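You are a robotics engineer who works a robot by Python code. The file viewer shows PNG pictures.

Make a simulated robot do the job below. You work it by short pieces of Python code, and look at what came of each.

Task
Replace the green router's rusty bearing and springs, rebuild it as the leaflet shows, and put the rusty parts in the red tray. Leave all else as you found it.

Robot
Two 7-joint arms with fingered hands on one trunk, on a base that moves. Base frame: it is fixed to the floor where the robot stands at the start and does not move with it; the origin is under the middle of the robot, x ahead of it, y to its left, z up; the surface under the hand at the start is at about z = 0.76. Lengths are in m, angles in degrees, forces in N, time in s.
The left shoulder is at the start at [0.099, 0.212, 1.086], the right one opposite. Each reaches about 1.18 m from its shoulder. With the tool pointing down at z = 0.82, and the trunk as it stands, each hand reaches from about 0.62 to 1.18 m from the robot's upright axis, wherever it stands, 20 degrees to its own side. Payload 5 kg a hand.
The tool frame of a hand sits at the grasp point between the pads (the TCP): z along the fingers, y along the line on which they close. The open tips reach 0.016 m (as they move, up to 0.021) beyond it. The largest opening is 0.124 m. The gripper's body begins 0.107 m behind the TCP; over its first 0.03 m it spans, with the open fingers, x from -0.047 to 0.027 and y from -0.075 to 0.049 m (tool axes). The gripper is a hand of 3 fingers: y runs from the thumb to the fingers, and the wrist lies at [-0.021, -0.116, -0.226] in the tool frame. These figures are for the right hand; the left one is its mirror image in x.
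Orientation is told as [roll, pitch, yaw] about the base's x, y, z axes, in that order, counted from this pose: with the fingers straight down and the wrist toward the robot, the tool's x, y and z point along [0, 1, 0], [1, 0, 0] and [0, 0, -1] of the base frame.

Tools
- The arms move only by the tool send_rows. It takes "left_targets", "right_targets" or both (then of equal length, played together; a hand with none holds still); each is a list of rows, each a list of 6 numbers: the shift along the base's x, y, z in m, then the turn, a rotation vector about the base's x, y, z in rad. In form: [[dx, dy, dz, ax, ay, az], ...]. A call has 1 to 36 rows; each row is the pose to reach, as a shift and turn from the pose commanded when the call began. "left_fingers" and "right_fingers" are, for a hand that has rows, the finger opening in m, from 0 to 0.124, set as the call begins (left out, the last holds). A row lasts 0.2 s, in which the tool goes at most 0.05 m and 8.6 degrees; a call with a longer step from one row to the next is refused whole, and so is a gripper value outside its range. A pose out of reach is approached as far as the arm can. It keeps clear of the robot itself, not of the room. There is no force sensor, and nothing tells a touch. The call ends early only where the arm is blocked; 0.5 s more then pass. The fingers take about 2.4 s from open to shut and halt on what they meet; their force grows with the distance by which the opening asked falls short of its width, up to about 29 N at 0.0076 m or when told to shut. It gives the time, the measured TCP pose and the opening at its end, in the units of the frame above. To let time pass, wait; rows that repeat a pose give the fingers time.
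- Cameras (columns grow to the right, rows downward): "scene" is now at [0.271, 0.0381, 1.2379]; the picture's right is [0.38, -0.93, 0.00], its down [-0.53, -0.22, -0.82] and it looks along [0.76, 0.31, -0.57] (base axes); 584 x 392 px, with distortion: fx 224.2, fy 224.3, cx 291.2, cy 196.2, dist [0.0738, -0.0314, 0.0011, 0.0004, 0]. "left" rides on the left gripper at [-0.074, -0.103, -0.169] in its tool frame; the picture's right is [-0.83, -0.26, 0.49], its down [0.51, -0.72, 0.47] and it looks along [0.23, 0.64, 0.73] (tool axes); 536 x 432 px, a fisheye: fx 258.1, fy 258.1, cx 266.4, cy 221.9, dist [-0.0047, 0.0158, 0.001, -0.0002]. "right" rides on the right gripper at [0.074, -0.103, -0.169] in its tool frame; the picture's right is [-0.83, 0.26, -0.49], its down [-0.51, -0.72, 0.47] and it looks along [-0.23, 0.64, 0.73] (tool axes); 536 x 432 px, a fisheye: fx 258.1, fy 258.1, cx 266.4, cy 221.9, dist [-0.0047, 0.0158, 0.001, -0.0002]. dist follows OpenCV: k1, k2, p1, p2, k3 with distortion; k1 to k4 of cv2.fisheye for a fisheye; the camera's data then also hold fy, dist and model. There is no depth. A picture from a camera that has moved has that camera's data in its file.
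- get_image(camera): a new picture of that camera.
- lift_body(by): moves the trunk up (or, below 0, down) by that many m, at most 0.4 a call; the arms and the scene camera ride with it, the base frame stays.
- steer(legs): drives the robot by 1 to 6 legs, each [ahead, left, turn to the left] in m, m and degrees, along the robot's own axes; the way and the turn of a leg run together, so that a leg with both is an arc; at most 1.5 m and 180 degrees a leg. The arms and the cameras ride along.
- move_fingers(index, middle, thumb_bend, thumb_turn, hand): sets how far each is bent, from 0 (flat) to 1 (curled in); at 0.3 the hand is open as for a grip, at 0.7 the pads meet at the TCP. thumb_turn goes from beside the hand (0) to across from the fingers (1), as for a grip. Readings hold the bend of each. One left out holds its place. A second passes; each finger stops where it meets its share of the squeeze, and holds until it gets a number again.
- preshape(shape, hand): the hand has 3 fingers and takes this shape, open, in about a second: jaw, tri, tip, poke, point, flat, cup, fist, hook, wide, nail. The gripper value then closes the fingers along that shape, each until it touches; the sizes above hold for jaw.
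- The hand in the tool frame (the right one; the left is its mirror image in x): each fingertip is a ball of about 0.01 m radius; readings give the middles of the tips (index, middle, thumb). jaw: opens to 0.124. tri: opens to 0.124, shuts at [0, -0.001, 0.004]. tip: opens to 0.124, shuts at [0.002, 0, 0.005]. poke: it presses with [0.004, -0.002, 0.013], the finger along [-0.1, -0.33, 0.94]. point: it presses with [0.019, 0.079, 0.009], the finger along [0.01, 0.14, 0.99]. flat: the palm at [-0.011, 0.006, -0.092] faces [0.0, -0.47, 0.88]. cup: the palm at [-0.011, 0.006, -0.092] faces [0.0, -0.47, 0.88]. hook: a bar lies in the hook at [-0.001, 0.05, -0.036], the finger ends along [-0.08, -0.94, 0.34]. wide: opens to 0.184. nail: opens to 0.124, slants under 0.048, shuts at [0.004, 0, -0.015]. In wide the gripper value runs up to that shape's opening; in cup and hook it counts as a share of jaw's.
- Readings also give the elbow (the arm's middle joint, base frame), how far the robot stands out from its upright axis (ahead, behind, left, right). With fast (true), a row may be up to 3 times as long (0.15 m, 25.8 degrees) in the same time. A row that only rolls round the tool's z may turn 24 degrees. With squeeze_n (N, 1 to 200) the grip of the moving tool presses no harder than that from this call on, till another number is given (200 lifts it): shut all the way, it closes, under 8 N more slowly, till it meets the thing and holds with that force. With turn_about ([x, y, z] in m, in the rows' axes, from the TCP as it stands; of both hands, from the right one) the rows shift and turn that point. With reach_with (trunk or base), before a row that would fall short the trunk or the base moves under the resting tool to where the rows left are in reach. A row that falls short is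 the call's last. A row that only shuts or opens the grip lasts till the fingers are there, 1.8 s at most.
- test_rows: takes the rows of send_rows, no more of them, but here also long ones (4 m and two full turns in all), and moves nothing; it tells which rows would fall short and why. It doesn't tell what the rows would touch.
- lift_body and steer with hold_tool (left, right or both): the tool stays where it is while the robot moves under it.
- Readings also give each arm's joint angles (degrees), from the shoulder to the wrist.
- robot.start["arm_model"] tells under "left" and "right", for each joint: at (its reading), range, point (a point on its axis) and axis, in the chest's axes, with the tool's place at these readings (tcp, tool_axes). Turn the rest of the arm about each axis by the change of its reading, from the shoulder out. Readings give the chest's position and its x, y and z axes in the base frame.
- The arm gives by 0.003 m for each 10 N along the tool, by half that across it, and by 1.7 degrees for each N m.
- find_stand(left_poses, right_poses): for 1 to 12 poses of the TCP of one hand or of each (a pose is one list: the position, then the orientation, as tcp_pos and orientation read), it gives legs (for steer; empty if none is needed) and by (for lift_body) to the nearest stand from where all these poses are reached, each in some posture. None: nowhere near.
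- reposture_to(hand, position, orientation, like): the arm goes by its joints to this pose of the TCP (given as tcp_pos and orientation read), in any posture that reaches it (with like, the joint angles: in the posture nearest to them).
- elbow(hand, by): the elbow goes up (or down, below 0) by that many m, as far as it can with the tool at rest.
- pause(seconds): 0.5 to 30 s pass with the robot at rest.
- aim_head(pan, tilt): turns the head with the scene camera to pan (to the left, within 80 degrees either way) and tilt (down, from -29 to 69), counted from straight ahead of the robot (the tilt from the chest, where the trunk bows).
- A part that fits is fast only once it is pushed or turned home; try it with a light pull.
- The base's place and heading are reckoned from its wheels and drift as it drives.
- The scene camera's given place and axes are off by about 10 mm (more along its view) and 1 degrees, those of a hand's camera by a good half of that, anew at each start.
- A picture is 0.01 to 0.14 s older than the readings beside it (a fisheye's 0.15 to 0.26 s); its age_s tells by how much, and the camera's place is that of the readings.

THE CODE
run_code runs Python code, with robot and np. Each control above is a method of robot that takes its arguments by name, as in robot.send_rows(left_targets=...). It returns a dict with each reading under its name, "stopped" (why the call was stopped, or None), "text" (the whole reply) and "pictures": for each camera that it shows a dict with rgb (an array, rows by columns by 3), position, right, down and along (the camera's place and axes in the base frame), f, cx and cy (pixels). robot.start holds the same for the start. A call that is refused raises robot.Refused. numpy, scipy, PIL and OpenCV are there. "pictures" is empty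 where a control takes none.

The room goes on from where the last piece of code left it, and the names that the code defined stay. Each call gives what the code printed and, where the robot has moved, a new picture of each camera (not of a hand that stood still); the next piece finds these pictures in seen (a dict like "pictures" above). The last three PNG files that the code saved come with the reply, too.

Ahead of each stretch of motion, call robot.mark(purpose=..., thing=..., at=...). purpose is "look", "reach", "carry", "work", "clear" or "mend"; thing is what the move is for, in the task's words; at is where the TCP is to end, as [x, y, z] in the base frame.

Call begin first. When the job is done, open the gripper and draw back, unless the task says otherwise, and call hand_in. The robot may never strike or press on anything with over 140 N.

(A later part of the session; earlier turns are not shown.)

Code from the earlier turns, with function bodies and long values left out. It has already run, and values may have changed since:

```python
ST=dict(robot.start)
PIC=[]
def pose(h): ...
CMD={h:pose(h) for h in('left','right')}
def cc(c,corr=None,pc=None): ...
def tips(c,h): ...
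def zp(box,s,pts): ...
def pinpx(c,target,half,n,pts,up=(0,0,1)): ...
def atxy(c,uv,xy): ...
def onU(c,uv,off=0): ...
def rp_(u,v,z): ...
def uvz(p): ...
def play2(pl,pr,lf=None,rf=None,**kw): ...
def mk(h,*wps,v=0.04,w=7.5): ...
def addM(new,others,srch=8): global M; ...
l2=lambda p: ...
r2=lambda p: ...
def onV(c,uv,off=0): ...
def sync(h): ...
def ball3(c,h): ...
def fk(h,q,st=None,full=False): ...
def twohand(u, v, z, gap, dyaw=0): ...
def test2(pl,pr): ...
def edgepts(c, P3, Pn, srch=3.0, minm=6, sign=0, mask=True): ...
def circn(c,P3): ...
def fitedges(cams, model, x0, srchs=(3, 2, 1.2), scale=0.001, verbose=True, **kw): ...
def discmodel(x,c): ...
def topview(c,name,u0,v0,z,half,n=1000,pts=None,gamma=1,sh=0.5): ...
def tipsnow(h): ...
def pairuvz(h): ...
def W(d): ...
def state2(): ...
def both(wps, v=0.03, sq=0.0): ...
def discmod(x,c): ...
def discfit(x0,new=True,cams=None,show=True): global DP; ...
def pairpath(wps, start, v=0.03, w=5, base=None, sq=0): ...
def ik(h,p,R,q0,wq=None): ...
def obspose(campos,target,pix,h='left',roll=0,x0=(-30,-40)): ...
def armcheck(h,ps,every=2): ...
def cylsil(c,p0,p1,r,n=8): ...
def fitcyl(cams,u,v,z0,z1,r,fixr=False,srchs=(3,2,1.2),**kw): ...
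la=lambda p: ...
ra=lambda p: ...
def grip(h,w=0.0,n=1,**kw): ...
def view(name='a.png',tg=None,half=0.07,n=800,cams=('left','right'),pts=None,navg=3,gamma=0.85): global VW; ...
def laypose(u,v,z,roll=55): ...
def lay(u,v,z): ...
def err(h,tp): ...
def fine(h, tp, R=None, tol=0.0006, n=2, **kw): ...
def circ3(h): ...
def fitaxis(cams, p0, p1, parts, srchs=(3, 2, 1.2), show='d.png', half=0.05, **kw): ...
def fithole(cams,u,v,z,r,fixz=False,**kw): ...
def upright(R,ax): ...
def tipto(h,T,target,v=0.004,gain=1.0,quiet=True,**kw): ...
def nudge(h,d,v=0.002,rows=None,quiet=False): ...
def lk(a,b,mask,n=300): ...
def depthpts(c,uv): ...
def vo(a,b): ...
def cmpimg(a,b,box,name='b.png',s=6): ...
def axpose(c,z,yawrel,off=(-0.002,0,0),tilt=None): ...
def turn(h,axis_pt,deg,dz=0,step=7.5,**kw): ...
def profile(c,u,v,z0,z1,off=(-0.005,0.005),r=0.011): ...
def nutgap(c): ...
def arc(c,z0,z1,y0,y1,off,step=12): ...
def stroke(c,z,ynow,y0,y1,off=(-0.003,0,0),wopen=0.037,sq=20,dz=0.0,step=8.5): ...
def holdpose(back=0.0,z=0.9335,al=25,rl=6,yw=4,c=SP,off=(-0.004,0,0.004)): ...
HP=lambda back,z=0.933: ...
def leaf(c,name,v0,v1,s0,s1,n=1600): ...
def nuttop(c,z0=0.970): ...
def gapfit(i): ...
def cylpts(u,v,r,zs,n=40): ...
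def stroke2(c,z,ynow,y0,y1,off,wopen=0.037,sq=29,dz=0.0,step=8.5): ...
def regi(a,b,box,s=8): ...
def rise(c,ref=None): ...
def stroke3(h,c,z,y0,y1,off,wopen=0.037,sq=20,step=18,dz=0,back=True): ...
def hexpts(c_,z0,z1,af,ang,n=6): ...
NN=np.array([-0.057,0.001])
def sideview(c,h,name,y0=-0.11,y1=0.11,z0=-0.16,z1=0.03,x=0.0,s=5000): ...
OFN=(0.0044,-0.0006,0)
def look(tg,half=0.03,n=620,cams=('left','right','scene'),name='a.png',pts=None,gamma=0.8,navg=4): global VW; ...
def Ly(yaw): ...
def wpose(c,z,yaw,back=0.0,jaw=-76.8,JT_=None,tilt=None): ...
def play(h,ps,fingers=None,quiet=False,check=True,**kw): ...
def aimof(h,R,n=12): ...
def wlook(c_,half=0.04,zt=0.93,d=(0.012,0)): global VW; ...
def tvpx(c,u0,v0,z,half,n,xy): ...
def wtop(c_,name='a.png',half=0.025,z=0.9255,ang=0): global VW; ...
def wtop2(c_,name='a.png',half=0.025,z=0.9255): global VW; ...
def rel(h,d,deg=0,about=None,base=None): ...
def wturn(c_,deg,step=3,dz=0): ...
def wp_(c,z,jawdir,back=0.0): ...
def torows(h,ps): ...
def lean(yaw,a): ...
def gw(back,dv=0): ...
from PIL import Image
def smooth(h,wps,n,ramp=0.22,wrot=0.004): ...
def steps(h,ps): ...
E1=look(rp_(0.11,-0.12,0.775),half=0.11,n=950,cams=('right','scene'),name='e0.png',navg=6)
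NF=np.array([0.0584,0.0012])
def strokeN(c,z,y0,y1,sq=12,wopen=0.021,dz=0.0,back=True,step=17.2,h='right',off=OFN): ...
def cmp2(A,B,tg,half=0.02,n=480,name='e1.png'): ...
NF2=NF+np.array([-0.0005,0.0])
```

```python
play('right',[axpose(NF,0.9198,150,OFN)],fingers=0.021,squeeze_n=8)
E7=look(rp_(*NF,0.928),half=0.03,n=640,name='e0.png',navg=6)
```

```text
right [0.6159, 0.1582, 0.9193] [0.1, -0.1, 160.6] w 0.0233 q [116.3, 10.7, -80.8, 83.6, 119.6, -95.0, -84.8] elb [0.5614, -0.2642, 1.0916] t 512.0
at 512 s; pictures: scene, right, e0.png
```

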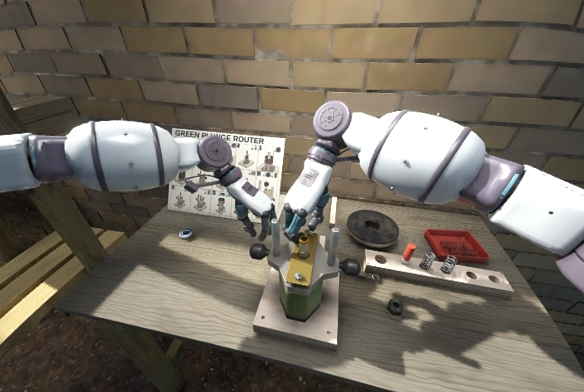

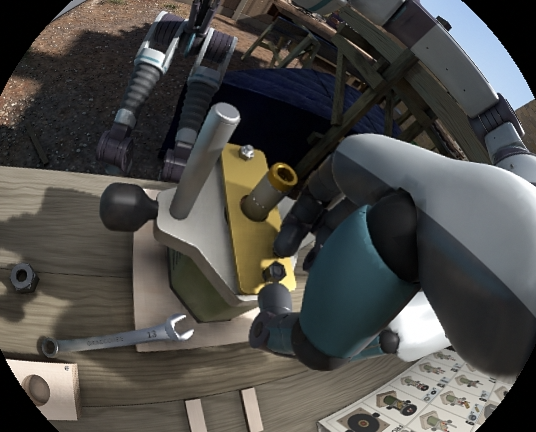

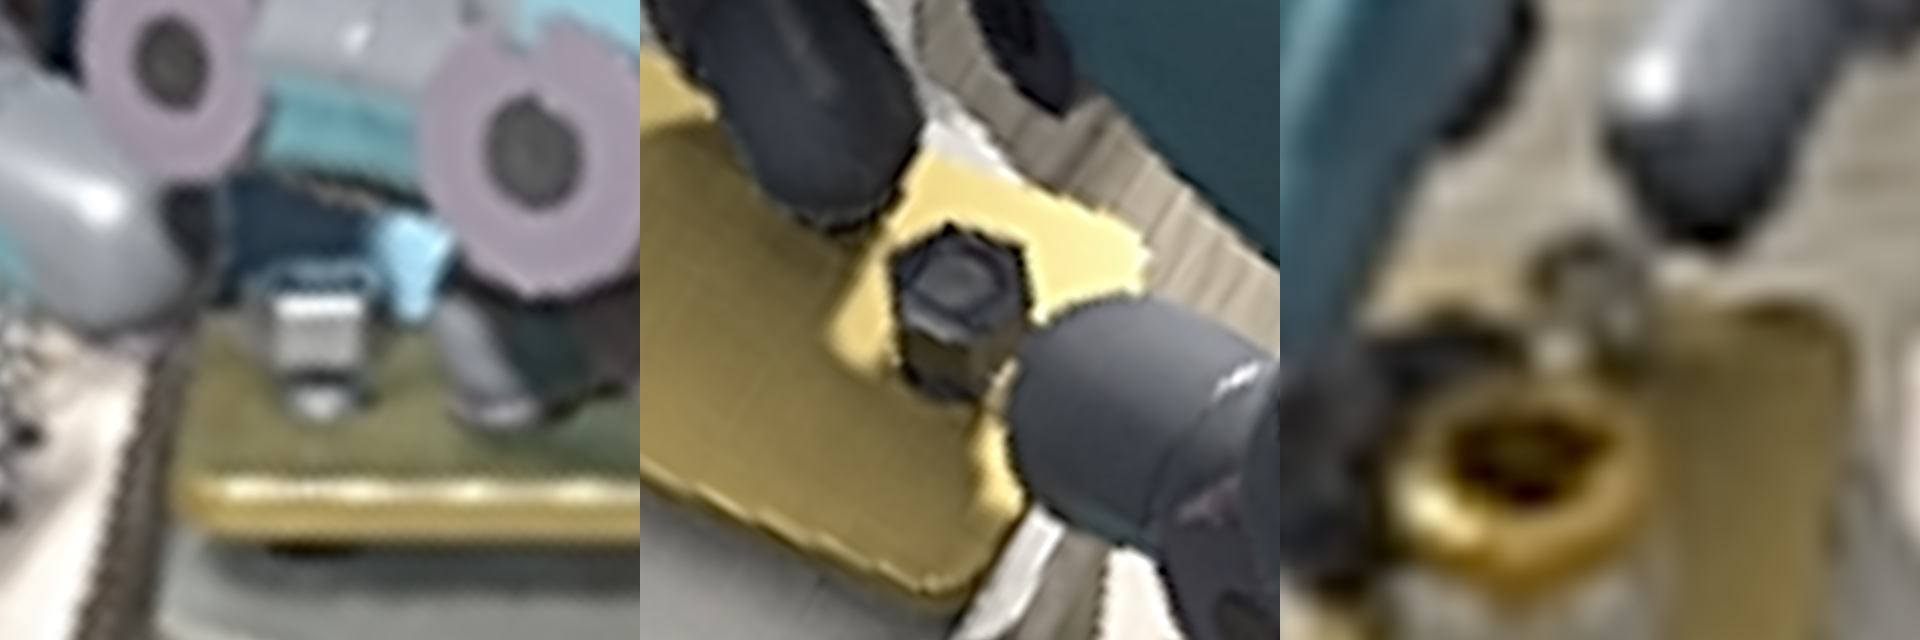

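```python
print(len(PIC), [ (i,p.get('tag','') if isinstance(p,dict) else type(p)) for i,p in enumerate(PIC[-3:])] if isinstance(PIC,list) else PIC.keys())
c150=cc(E7['right'])
Image.fromarray(np.hstack([topview(c150,None,0.19,0.0,0.766,0.06,650),topview(cc(E7['scene']),None,0.30,0.0,0.784,0.08,650),topview(cc(E1['scene']),None,0.30,0.0,0.784,0.08,650)])).save('e1.png')
Image.fromarray(np.hstack([topview(c150,None,0.09,-0.11,0.787,0.1,950,gamma=0.9)])).save('e2.png')
```

```text
301 [(0, ''), (1, ''), (2, '')]
at 512 s; pictures: e1.png, e2.png
```

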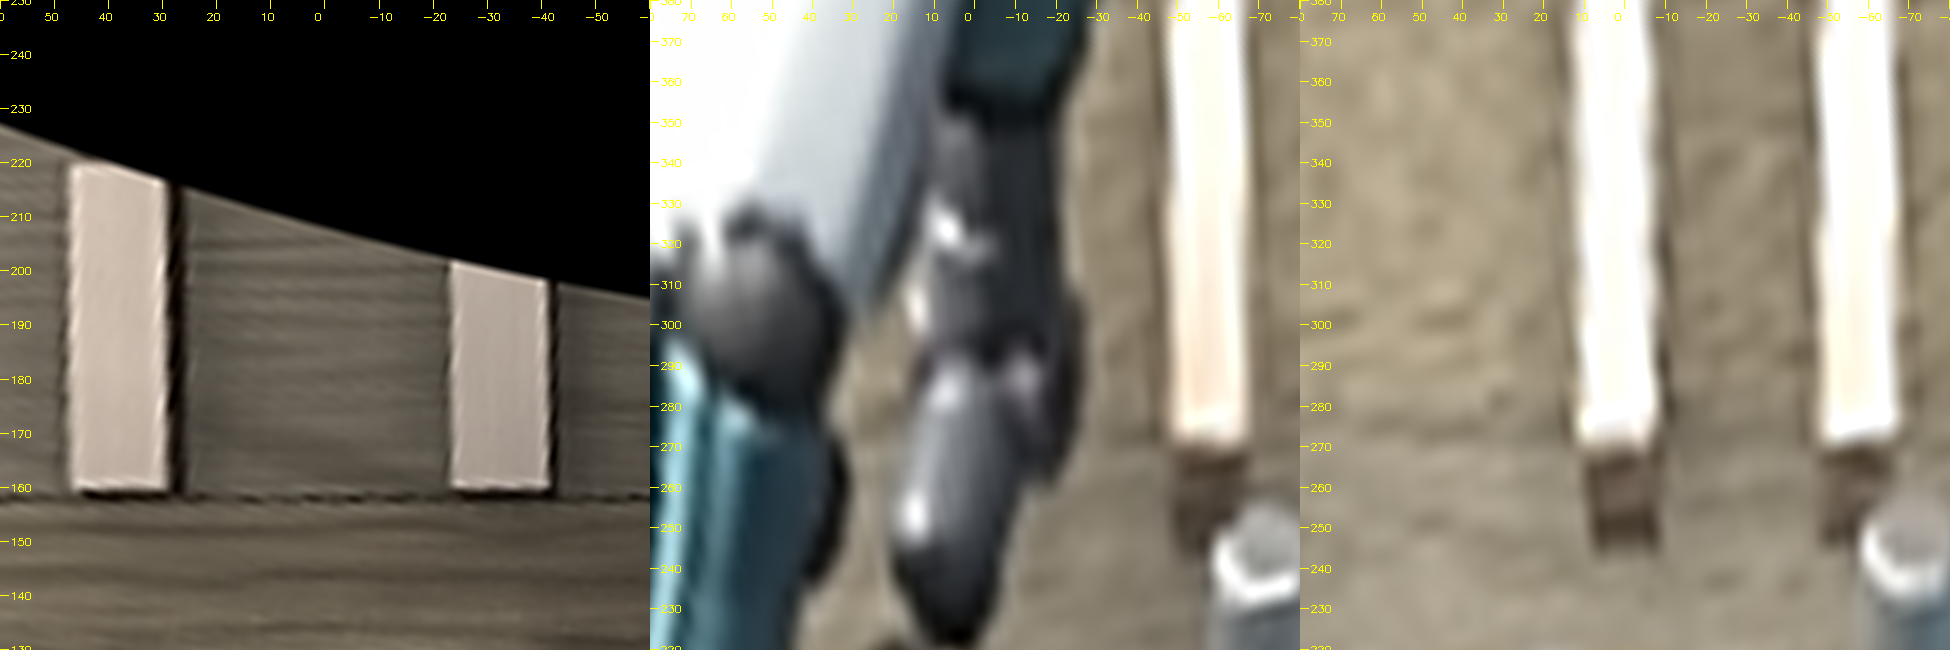

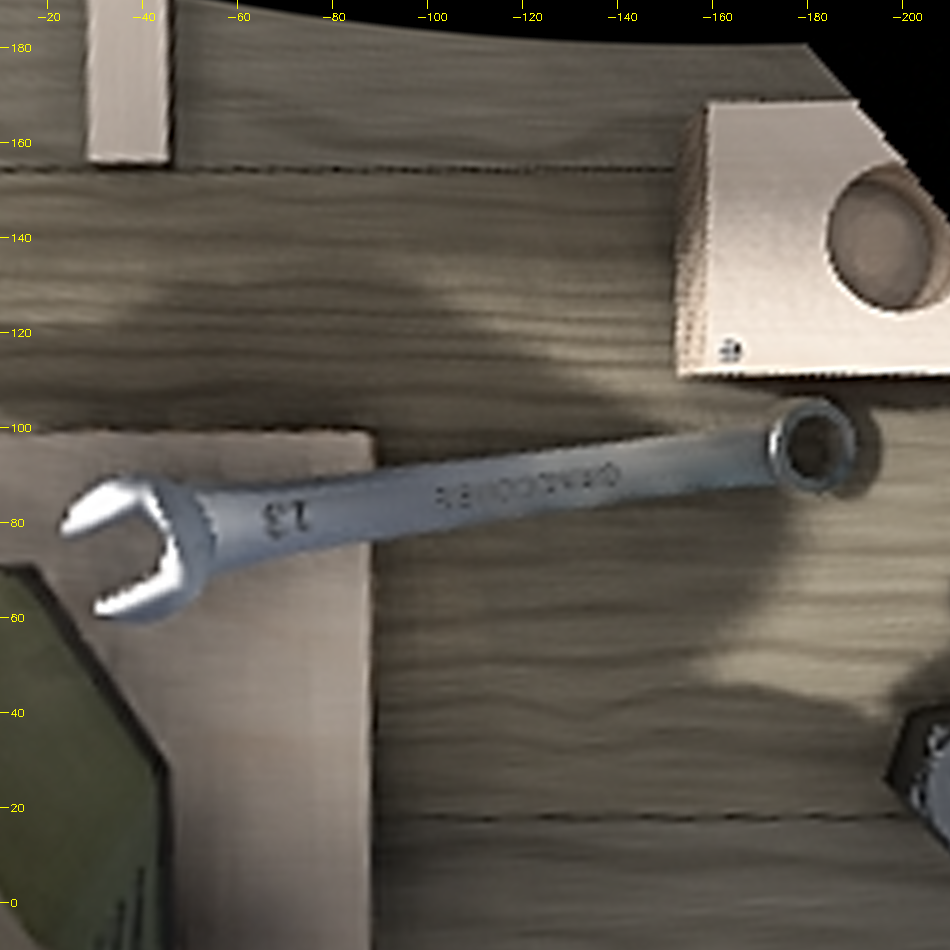

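```python
robot.mark(purpose='reach',thing='far nut',at=[float(x) for x in axpose(NF,0.915,32,OFN)[0]])
play('right',arc(NF,0.9198,0.9165,150,32,OFN,17)+[axpose(NF,0.9148,32,OFN)],quiet=True); print(pose('right')[0])
robot.mark(purpose='carry',thing='far nut',at=[float(x) for x in axpose(NF,0.94,42,OFN)[0]])
play('right',[CMD['right']]*2+[axpose(NF,0.9152,42,OFN)]+[axpose(NF,z,42,OFN) for z in (0.920,0.928,0.936)],fingers=0,squeeze_n=4)
print(ST['right_fingertips'])
E8=look(rp_(*NF,0.94),half=0.03,n=640,name='e0.png',navg=6)
```

```text
[0.6179 0.1507 0.9158]
right [0.6179, 0.153, 0.9375] [0.3, 0.0, 52.7] w 0.0087 q [118.7, 26.4, -83.3, 116.9, 65.3, -66.8, 41.2] elb [0.5317, -0.3912, 1.1192] t 516.4  
[[0.0063, 0.0138, -0.0151], [-0.0121, -0.0046, -0.0653], [0.0027, -0.0167, -0.0169]]
at 516 s; pictures: scene, right, e0.png
```

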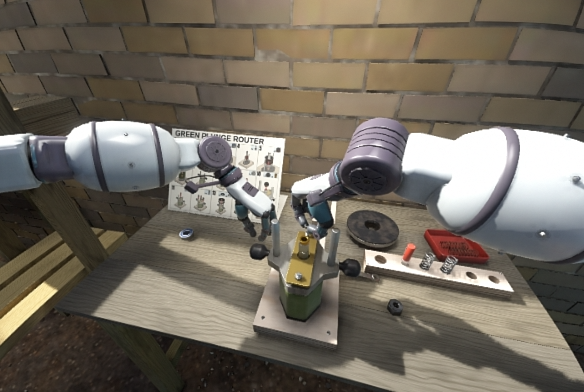

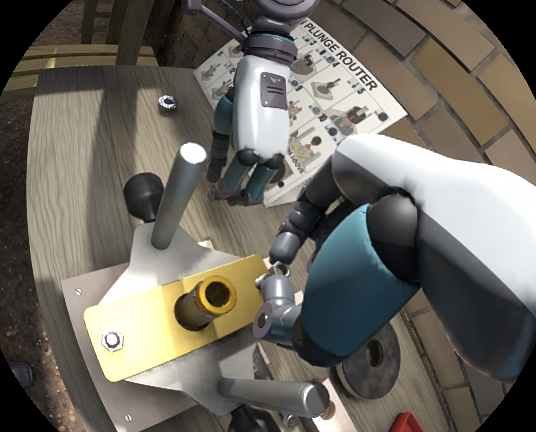

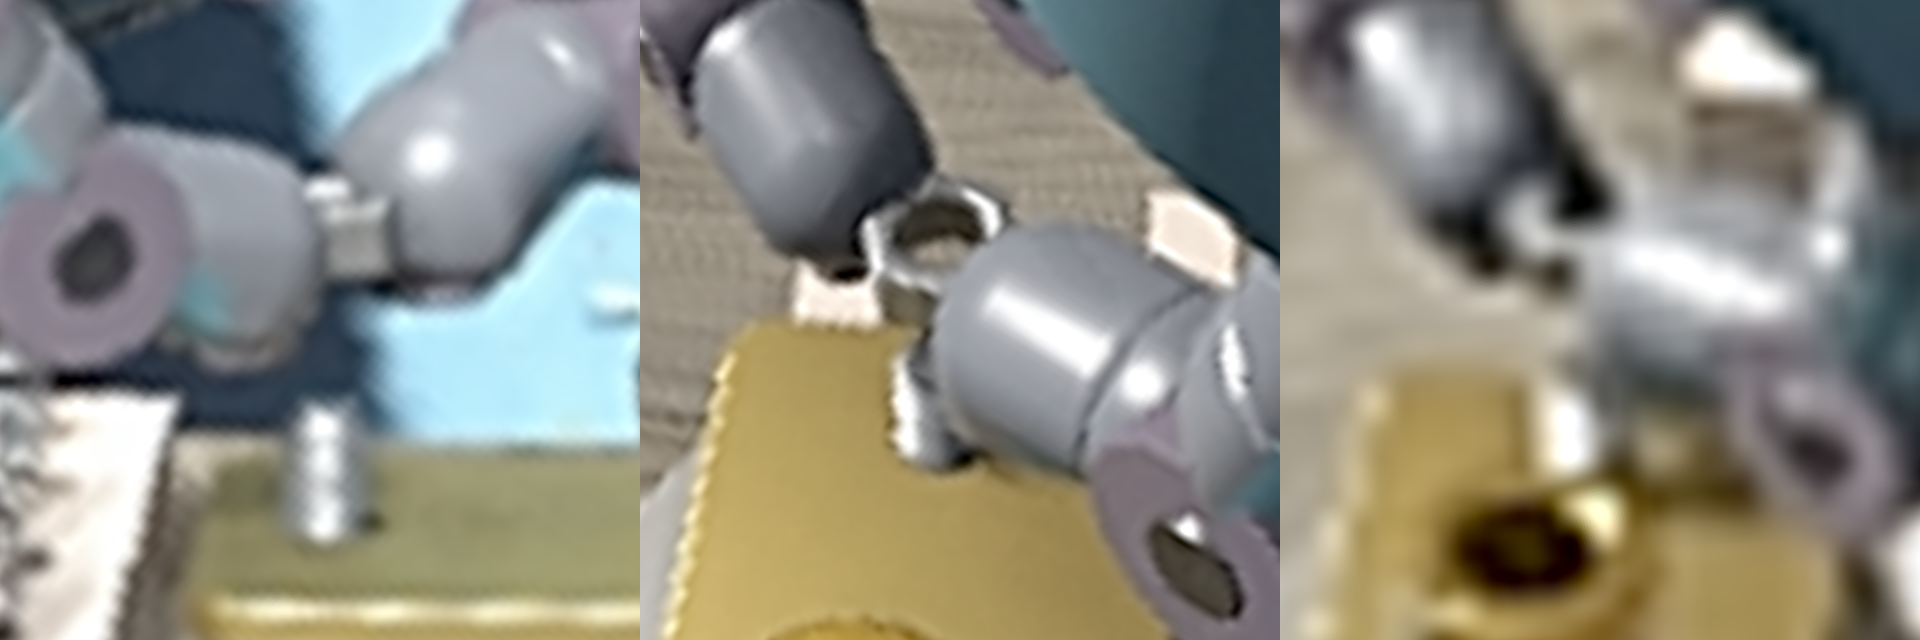

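```python
N1P=np.array([0.04,-0.315])
ps=smooth('right',[axpose((0.082,-0.012),0.962,55,OFN),axpose((0.085,-0.12),0.945,80,OFN),axpose((0.055,-0.26),0.85,90,OFN),axpose(N1P,0.785,90,OFN),axpose(N1P,0.7572,90,OFN)],20,ramp=0.3)
print(steps('right',ps)); armcheck('right',ps,5)
robot.mark(purpose='carry',thing='far nut',at=[float(x) for x in ps[-1][0]])
play('right',ps); print(ST['right_fingertips'])
E9=look(rp_(*N1P,0.77),half=0.03,n=640,name='e0.png',navg=4,cams=('right','scene'))
```

```text
(np.float64(0.036), np.float64(6.9))
[119.  27. -83. 117.  66. -67.  40.] 0.0 elb [-0.12 -0.52  1.12] wr [-0.01 -0.1   1.16] tcp [ 0.06 -0.    0.94]
[117.  31. -78. 108.  89. -63.  -2.] 0.0 elb [-0.15 -0.55  1.11] wr [ 0.07 -0.17  1.18] tcp [ 0.09 -0.06  0.96]
[109.  44. -74. 106. 104. -69. -39.] 0.0 elb [-0.23 -0.63  1.07] wr [ 0.09 -0.32  1.13] tcp [ 0.07 -0.2   0.9 ]
[100.  53. -74. 103. 107. -69. -58.] 0.0 elb [-0.3  -0.67  1.03] wr [ 0.07 -0.43  1.03] tcp [ 0.05 -0.31  0.8 ]
[ 97.  53. -76. 102. 105. -66. -61.] 0.0 elb [-0.31 -0.67  1.02] wr [ 0.07 -0.43  0.98] tcp [ 0.04 -0.31  0.76]
right [0.6587, -0.1602, 0.7583] [0.3, 0.2, 100.5] w 0.0088 q [99.1, 52.8, -77.3, 101.8, 106.3, -65.7, -60.6] elb [0.3814, -0.5718, 1.0219] t 520.6  
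[[0.0063, 0.0138, -0.0151], [-0.0125, -0.0034, -0.0666], [0.0035, -0.0171, -0.0174]]
at 521 s; pictures: scene, right, e0.png
```

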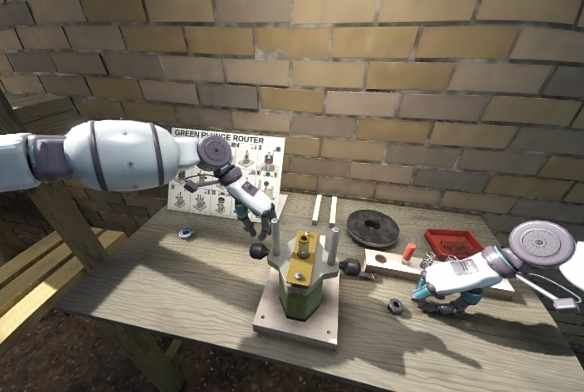

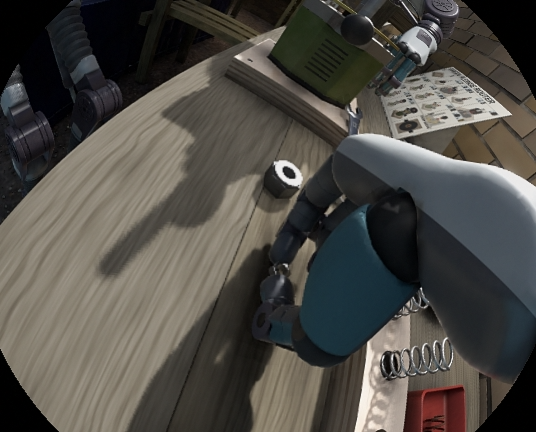

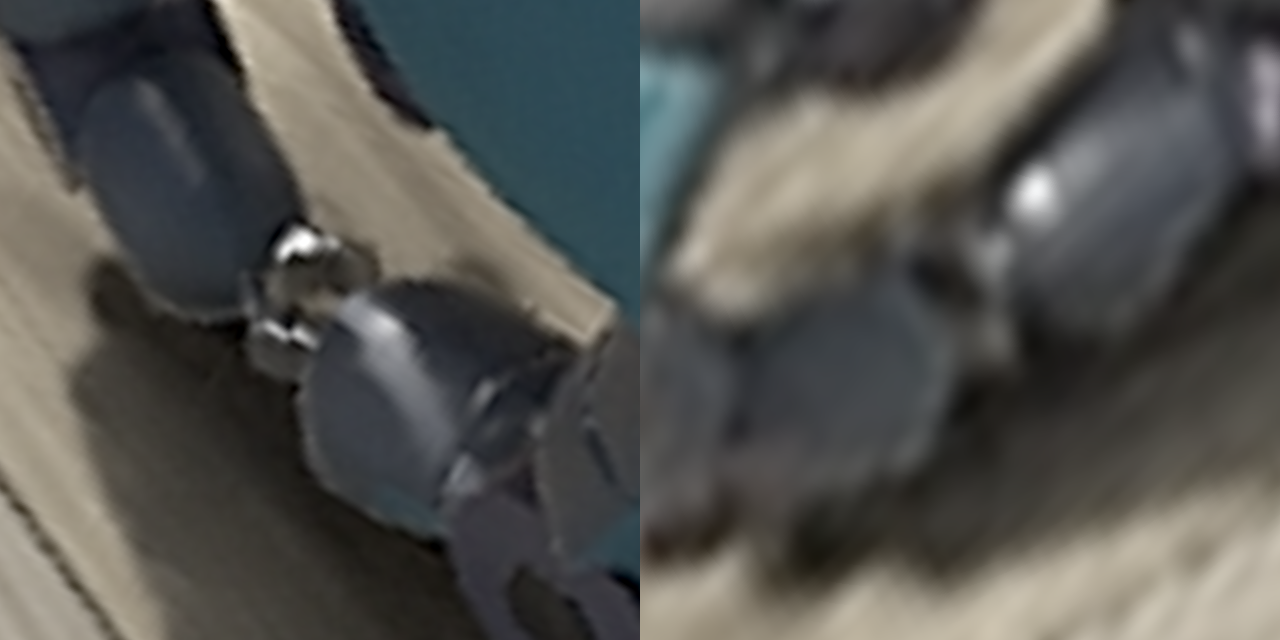

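```python
robot.mark(purpose='clear',thing='far nut',at=[float(x) for x in axpose(N1P,0.79,90,OFN)[0]])
play('right',[CMD['right']]+[axpose(N1P,z,90,OFN) for z in (0.765,0.785)],fingers=0.021,quiet=True)
E9=look(rp_(*N1P,0.765),half=0.03,n=640,name='e1.png',navg=4,cams=('right','scene'),pts=rp_(*N1P,0.7675))
ps=smooth('right',[axpose((0.0,-0.27),0.85,90,OFN),axpose((-0.06,-0.15),0.945,90,OFN),axpose((-0.068,-0.04),0.962,90,OFN),axpose(NN,0.945,90,OFN)],15,ramp=0.25)
print(steps('right',ps))
robot.mark(purpose='reach',thing='near nut',at=[float(x) for x in ps[-1][0]])
play('right',ps)
F0=look(rp_(*NN,0.93),half=0.035,n=640,name='e0.png',navg=6,pts=np.vstack([rp_(*NN,0.931),hexpts(NN,0.926,0.0075,0) if False else rp_(*NN,0.9195)]))
```

```text
(np.float64(0.037), np.float64(0.0))
right [0.5044, 0.1324, 0.9451] [0.2, -0.1, 101.0] w 0.0214 q [115.4, 29.0, -78.6, 120.8, 94.9, -63.6, -10.9] elb [0.5211, -0.4109, 1.0932] t 526.0
at 526 s; pictures: scene, right, e1.png, e0.png
```

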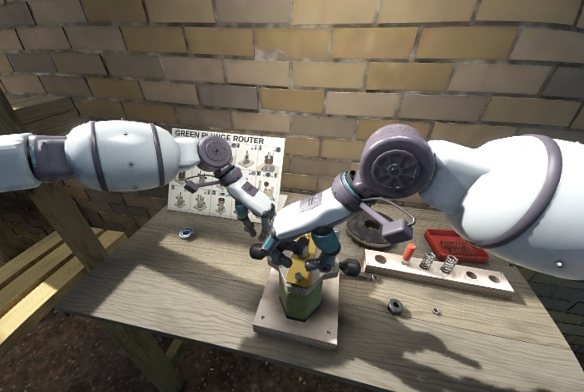

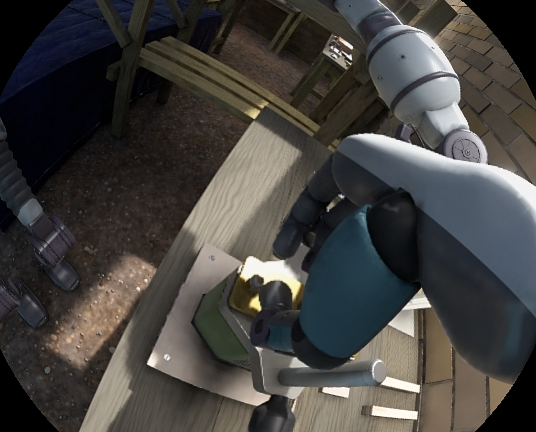

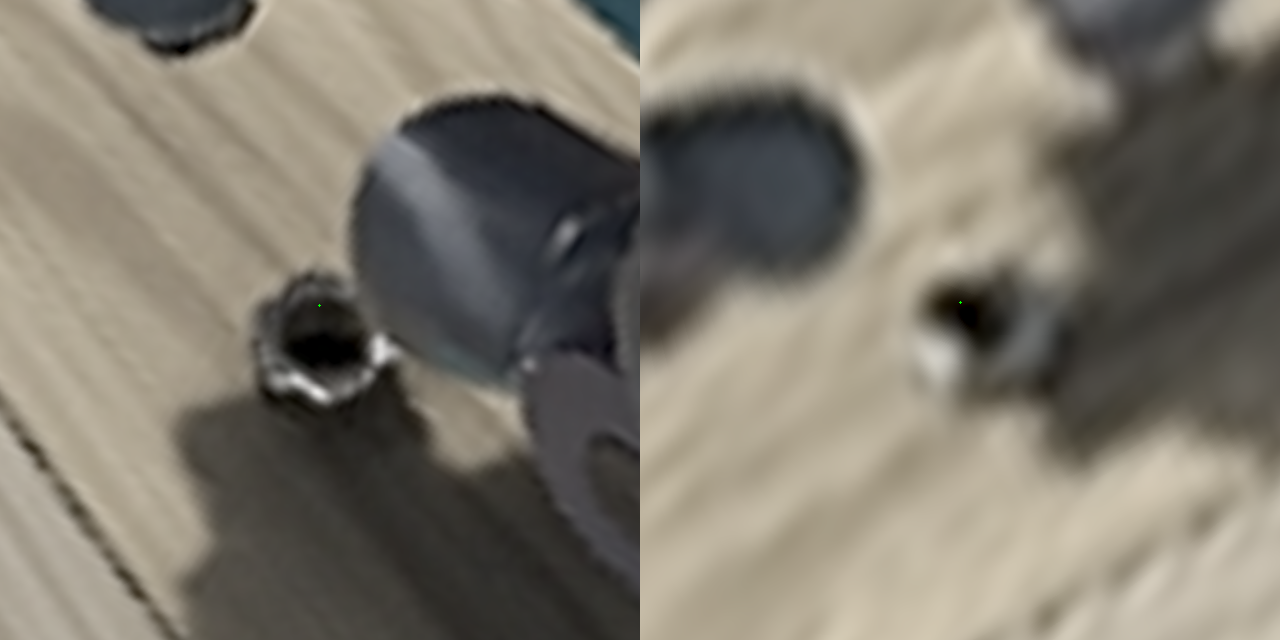

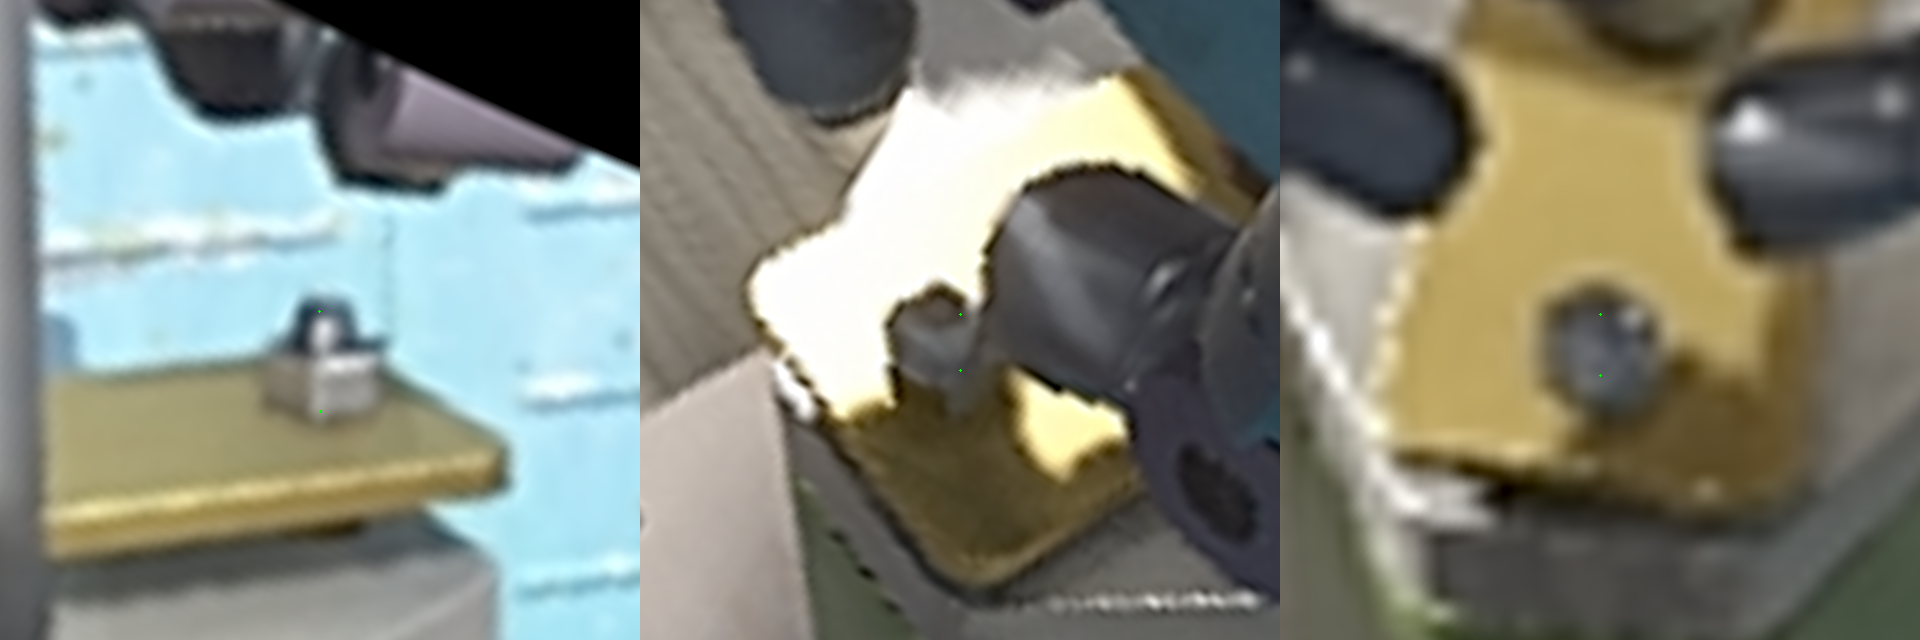

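```python
NN=np.array([-0.0577,0.0014])
robot.mark(purpose='work',thing='near nut',at=[float(x) for x in axpose(NN,0.913,90,OFN)[0]])
play('right',[axpose(NN,z,90,OFN) for z in (0.935,0.923,0.916,0.9125)]); 
F1=look(rp_(*NN,0.925),half=0.035,n=640,name='e1.png',navg=6)
play('right',[CMD['right']]+arc(NN,0.9125,0.9125,90,130,OFN,8),fingers=0,squeeze_n=29); print(ST['right_fingertips'])
play('right',[CMD['right']]+arc(NN,0.9125,0.917,130,90,OFN,15),fingers=0.021,squeeze_n=12)
F2=look(rp_(*NN,0.925),half=0.035,n=640,name='e0.png',navg=6)
```

```text
right [0.5039, 0.1339, 0.9153] [0.1, -0.2, 101.0] w 0.0212 q [113.8, 29.2, -80.8, 120.9, 92.4, -61.5, -11.5] elb [0.5188, -0.4135, 1.0824] t 527.1  
right [0.4995, 0.1345, 0.915] [-0.2, -0.5, 140.7] w 0.0054 q [111.1, 21.6, -77.6, 109.4, 112.3, -78.9, -54.9] elb [0.5388, -0.3528, 1.0606] t 529.6  
[[0.007, 0.0099, -0.0149], [-0.0122, -0.0042, -0.0677], [0.0034, -0.0147, -0.0175]]
right [0.5047, 0.1335, 0.9189] [0.1, 0.1, 100.6] w 0.0191 q [114.7, 29.1, -81.1, 120.9, 92.7, -61.5, -10.8] elb [0.5197, -0.4136, 1.0881] t 531.7
at 532 s; pictures: scene, right, e1.png, e0.png
```

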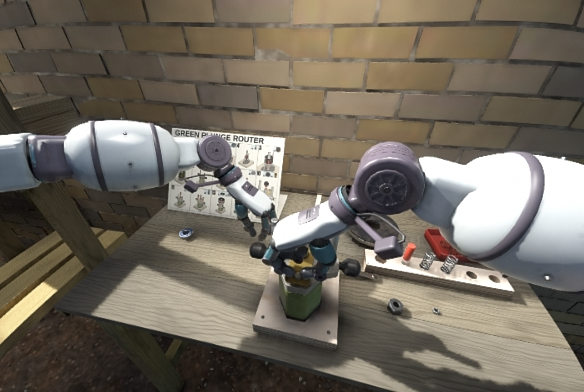

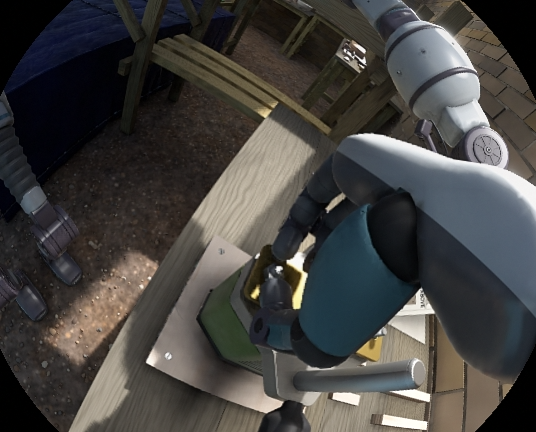

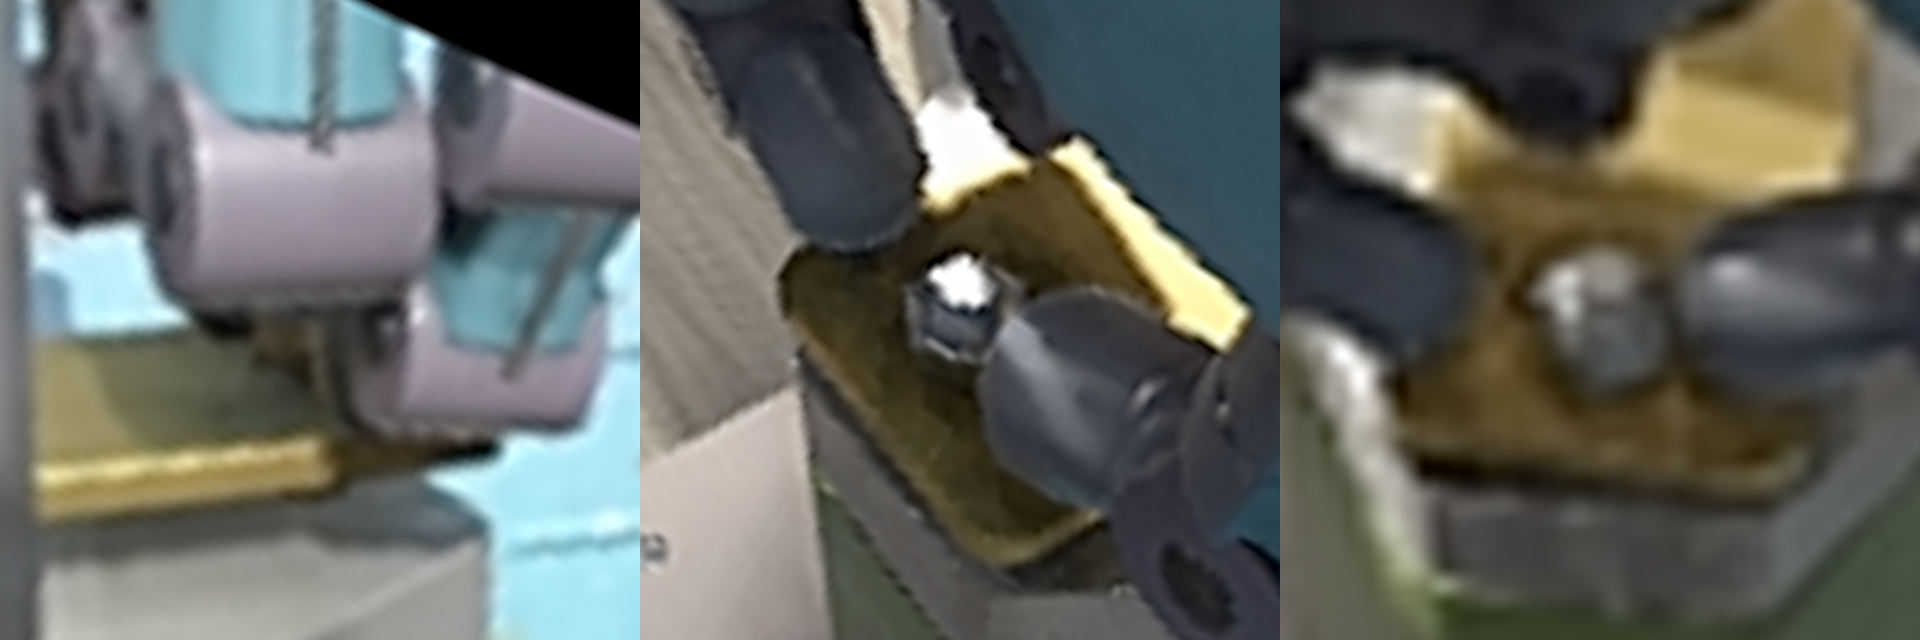

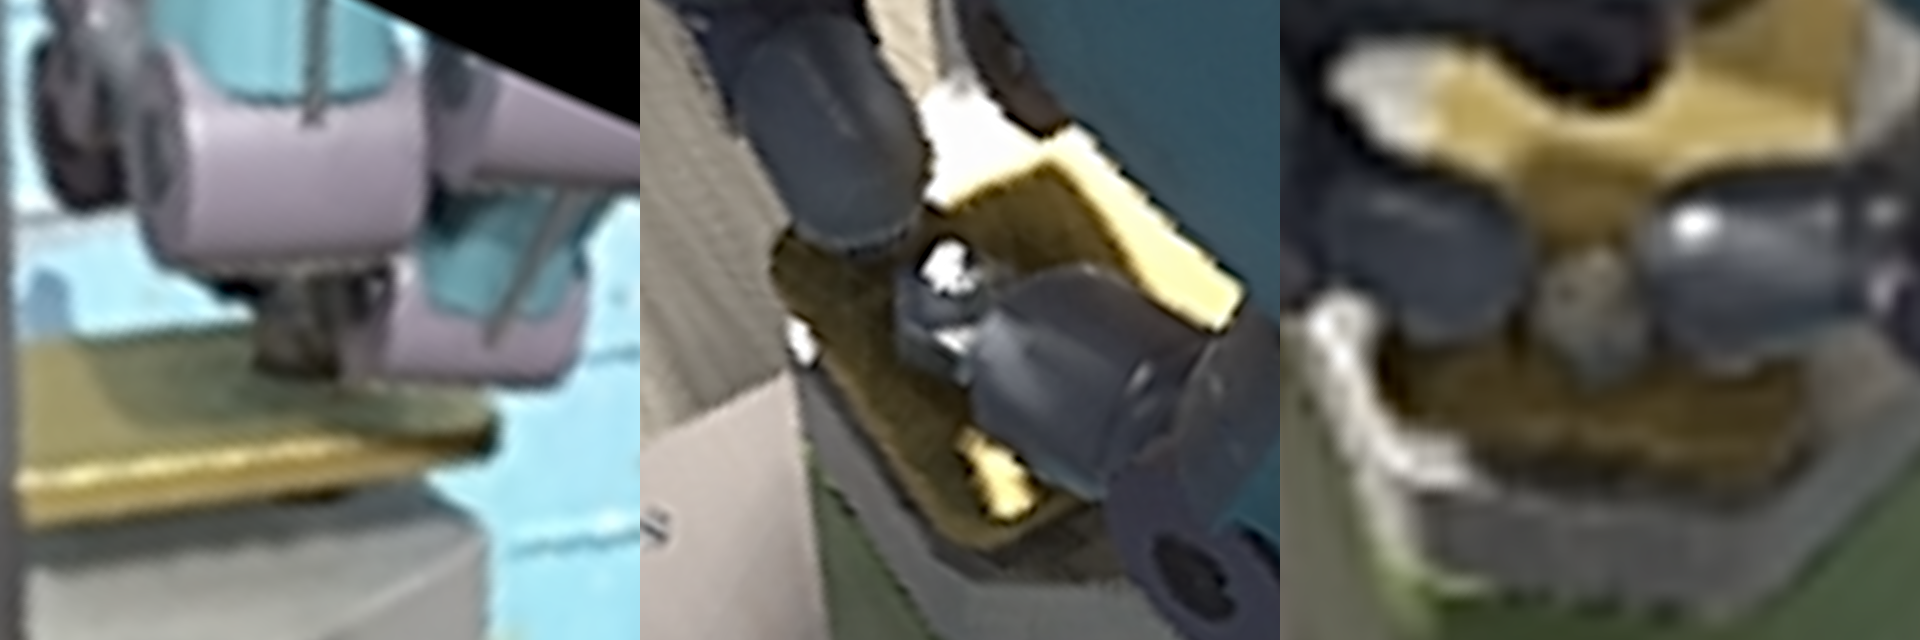

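```python
Image.fromarray(np.vstack([np.hstack([topview(cc(X[k]),None,*NN,0.926,0.016,480,gamma=0.55,sh=1.2) for X in (F0,F1,F2)]) for k in ('right','scene')])).save('e1.png')
```

```text
at 532 s; pictures: e1.png
```

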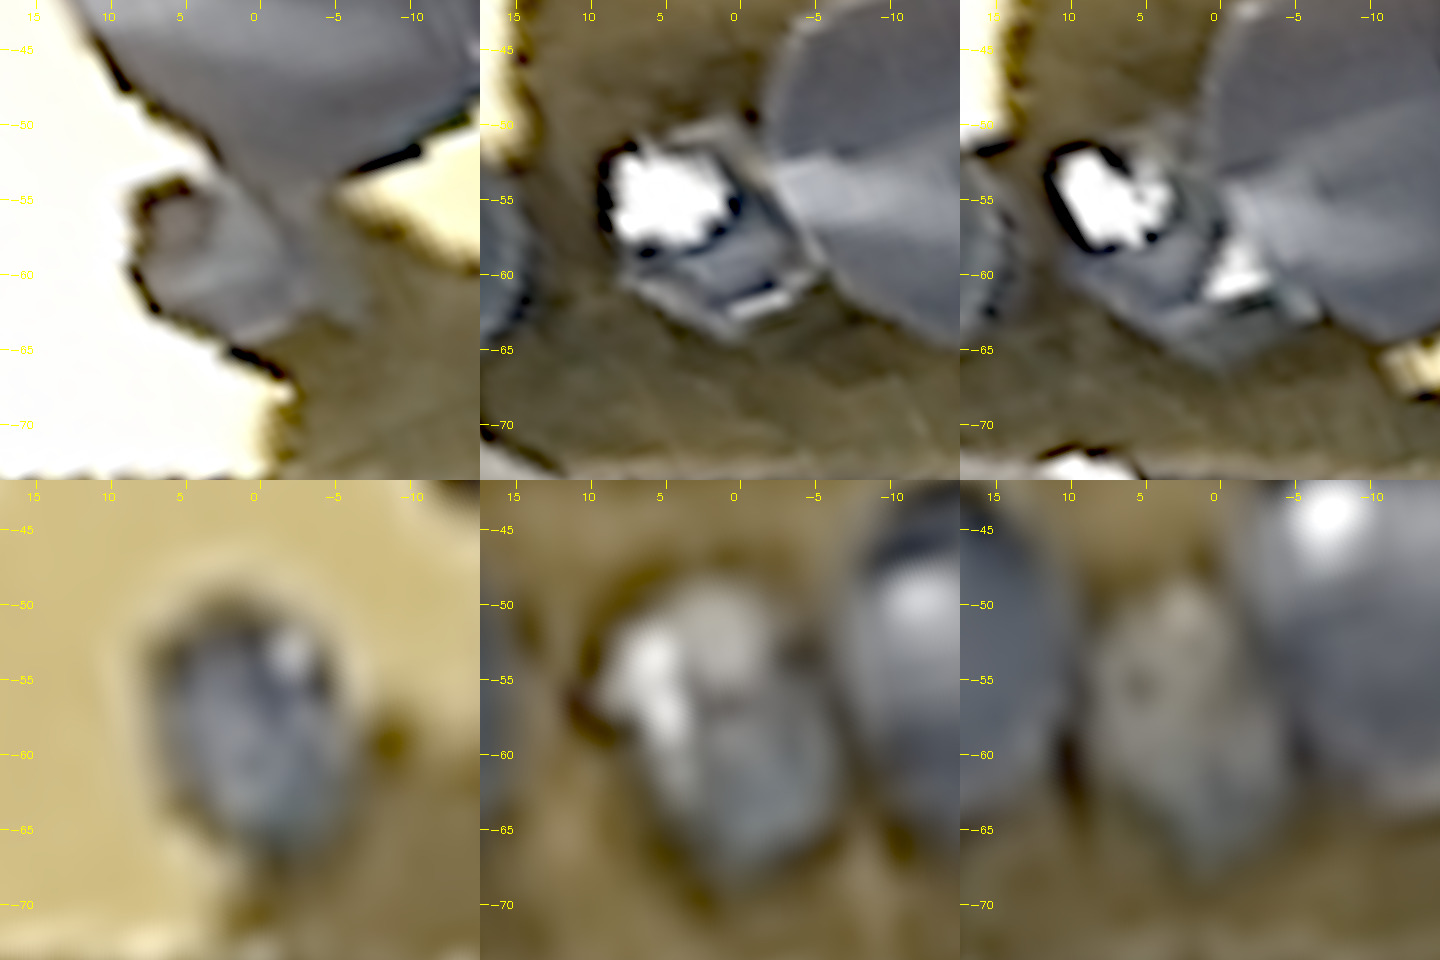

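```python
for i,c in enumerate(PIC):
    if i>200: print(i,c.get('cam'),c.get('t'),uvz(np.array(c['position'])).round(3), end=' | ')
```

```text
201 scene None [-0.315 -0.045  1.3  ] | 202 right None [-0.152 -0.238  1.048] | 203 left None [-0.101  0.257  1.089] | 204 right None [-0.152 -0.238  1.048] | 205 scene None [-0.313 -0.046  1.294] | 206 left None [0.124 0.097 1.126] | 207 right None [-0.165 -0.165  1.047] | 208 scene None [-0.314 -0.045  1.297] | 209 left None [0.12  0.094 1.09 ] | 210 right None [-0.165 -0.165  1.047] | 211 scene None [-0.313 -0.046  1.292] | 212 left None [0.121 0.097 1.087] | 213 right None [-0.165 -0.165  1.047] | 214 scene None [-0.313 -0.046  1.292] | 215 left None [0.128 0.097 1.096] | 216 right None [-0.165 -0.165  1.047] | 217 scene None [-0.313 -0.046  1.292] | 218 left None [0.123 0.103 1.105] | 219 right None [-0.165 -0.165  1.047] | 220 scene None [-0.313 -0.045  1.292] | 221 left None [0.132 0.095 1.089] | 222 right None [-0.165 -0.165  1.047] | 223 scene None [-0.313 -0.046  1.292] | 224 left None [0.119 0.09  1.092] | 225 right None [-0.165 -0.165  1.047] | 226 scene None [-0.314 -0.045  1.293] | 227 left None [0.109 0.089 1.091] | 228 right None [-0.165 -0.165  1.047] | 229 scene None [-0.314 -0.045  1.295] | 230 left None [0.103 0.09  1.091] | 231 right None [-0.165 -0.165  1.047] | 232 left None [0.069 0.098 1.091] | 233 right None [-0.165 -0.165  1.047] | 234 scene None [-0.314 -0.045  1.297] | 235 left None [-0.024  0.06   1.091] | 236 right None [-0.165 -0.165  1.047] | 237 scene None [-0.314 -0.045  1.295] | 238 left None [-0.02   0.082  1.113] | 239 left None [-0.018 -0.104  1.122] | 240 right None [-0.173 -0.469  1.048] | 241 scene None [-0.314 -0.045  1.294] | 242 left None [-0.018 -0.104  1.122] | 243 right None [-0.173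 -0.469  1.048] | 244 scene None [-0.314 -0.045  1.294] | 245 left None [ 0.17  -0.131  1.007] | 246 right None [-0.183 -0.517  1.03 ] | 247 scene None [-0.314 -0.046  1.293] | 248 left None [ 0.168 -0.113  0.97 ] | 249 left None [ 0.168 -0.113  0.97 ] | 250 right None [-0.183 -0.518  1.03 ] | 251 scene None [-0.314 -0.045  1.294] | 252 left None [ 0.168 -0.113  0.97 ] | 253 right None [-0.183 -0.518  1.03 ] | 254 scene None [-0.314 -0.045  1.294] | 255 left None [ 0.167 -0.112  0.974] | 256 right None [-0.183 -0.518  1.03 ] | 257 scene None [-0.314 -0.046  1.294] | 258 left None [ 0.167 -0.112  0.974] | 259 right None [-0.183 -0.518  1.03 ] | 260 scene None [-0.314 -0.046  1.294] | 261 scene None [-0.314 -0.046  1.294] | 262 left None [ 0.167 -0.112  0.974] | 263 right None [-0.183 -0.518  1.03 ] | 264 left None [ 0.167 -0.112  0.974] | 265 right None [-0.183 -0.518  1.03 ] | 266 scene None [-0.314 -0.046  1.294] | 267 left None [ 0.167 -0.112  0.974] | 268 right None [-0.183 -0.518  1.03 ] | 269 scene None [-0.314 -0.046  1.294] | 270 left None [0.126 0.309 0.96 ] | 271 scene None [-0.314 -0.046  1.295] | 272 right None [-0.183 -0.518  1.03 ] | 273 scene None [-0.314 -0.046  1.295] | 274 left None [0.058 0.264 0.998] | 275 right None [-0.059 -0.037  1.12 ] | 276 scene None [-0.316 -0.045  1.301] | 277 left None [0.058 0.264 0.998] | 278 right None [-0.064  0.01   1.087] | 279 scene None [-0.315 -0.045  1.302] | 280 left None [0.058 0.264 0.999] | 281 right None [-0.065  0.009  1.087] | 282 scene None [-0.315 -0.046  1.3  ] | 283 left None [0.058 0.264 0.999] | 284 right None [-0.064  0.009  1.087] | 285 scene None [-0.315 -0.046  1.301] | 286 left None [0.058 0.264 0.999] | 287 right None [-0.065  0.009  1.087] | 288 scene None [-0.315 -0.045  1.3  ] | 289 left None [0.058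 0.264 0.999] | 290 right None [-0.01  -0.101  1.091] | 291 scene None [-0.315 -0.045  1.3  ] | 292 left None [0.058 0.263 0.999] | 293 right None [ 0.113 -0.111  1.091] | 294 scene None [-0.316 -0.046  1.302] | 295 left None [0.059 0.263 0.998] | 296 right None [ 0.112 -0.108  1.091] | 297 scene None [-0.316 -0.045  1.302] | 298 left None [0.059 0.264 0.998] | 299 right None [ 0.112 -0.109  1.088] | 300 scene None [-0.316 -0.045  1.302] | 301 left None [0.059 0.264 0.998] | 302 right None [-0.064 -0.014  1.105] | 303 scene None [-0.316 -0.045  1.303] | 304 right None [-0.03  -0.416  0.928] | 305 scene None [-0.315 -0.045  1.3  ] | 306 right None [-0.03  -0.417  0.955] | 307 scene None [-0.315 -0.045  1.3  ] | 308 left None [0.059 0.263 0.998] | 309 right None [-0.126 -0.102  1.113] | 310 scene None [-0.316 -0.045  1.302] | 311 left None [0.059 0.264 0.998] | 312 right None [-0.125 -0.1    1.083] | 313 scene None [-0.315 -0.045  1.301] | 314 left None [0.059 0.263 0.998] | 315 right None [-0.127 -0.099  1.087] | 316 scene None [-0.316 -0.045  1.301] |
at 532 s; pictures: none, as the robot has not moved
```

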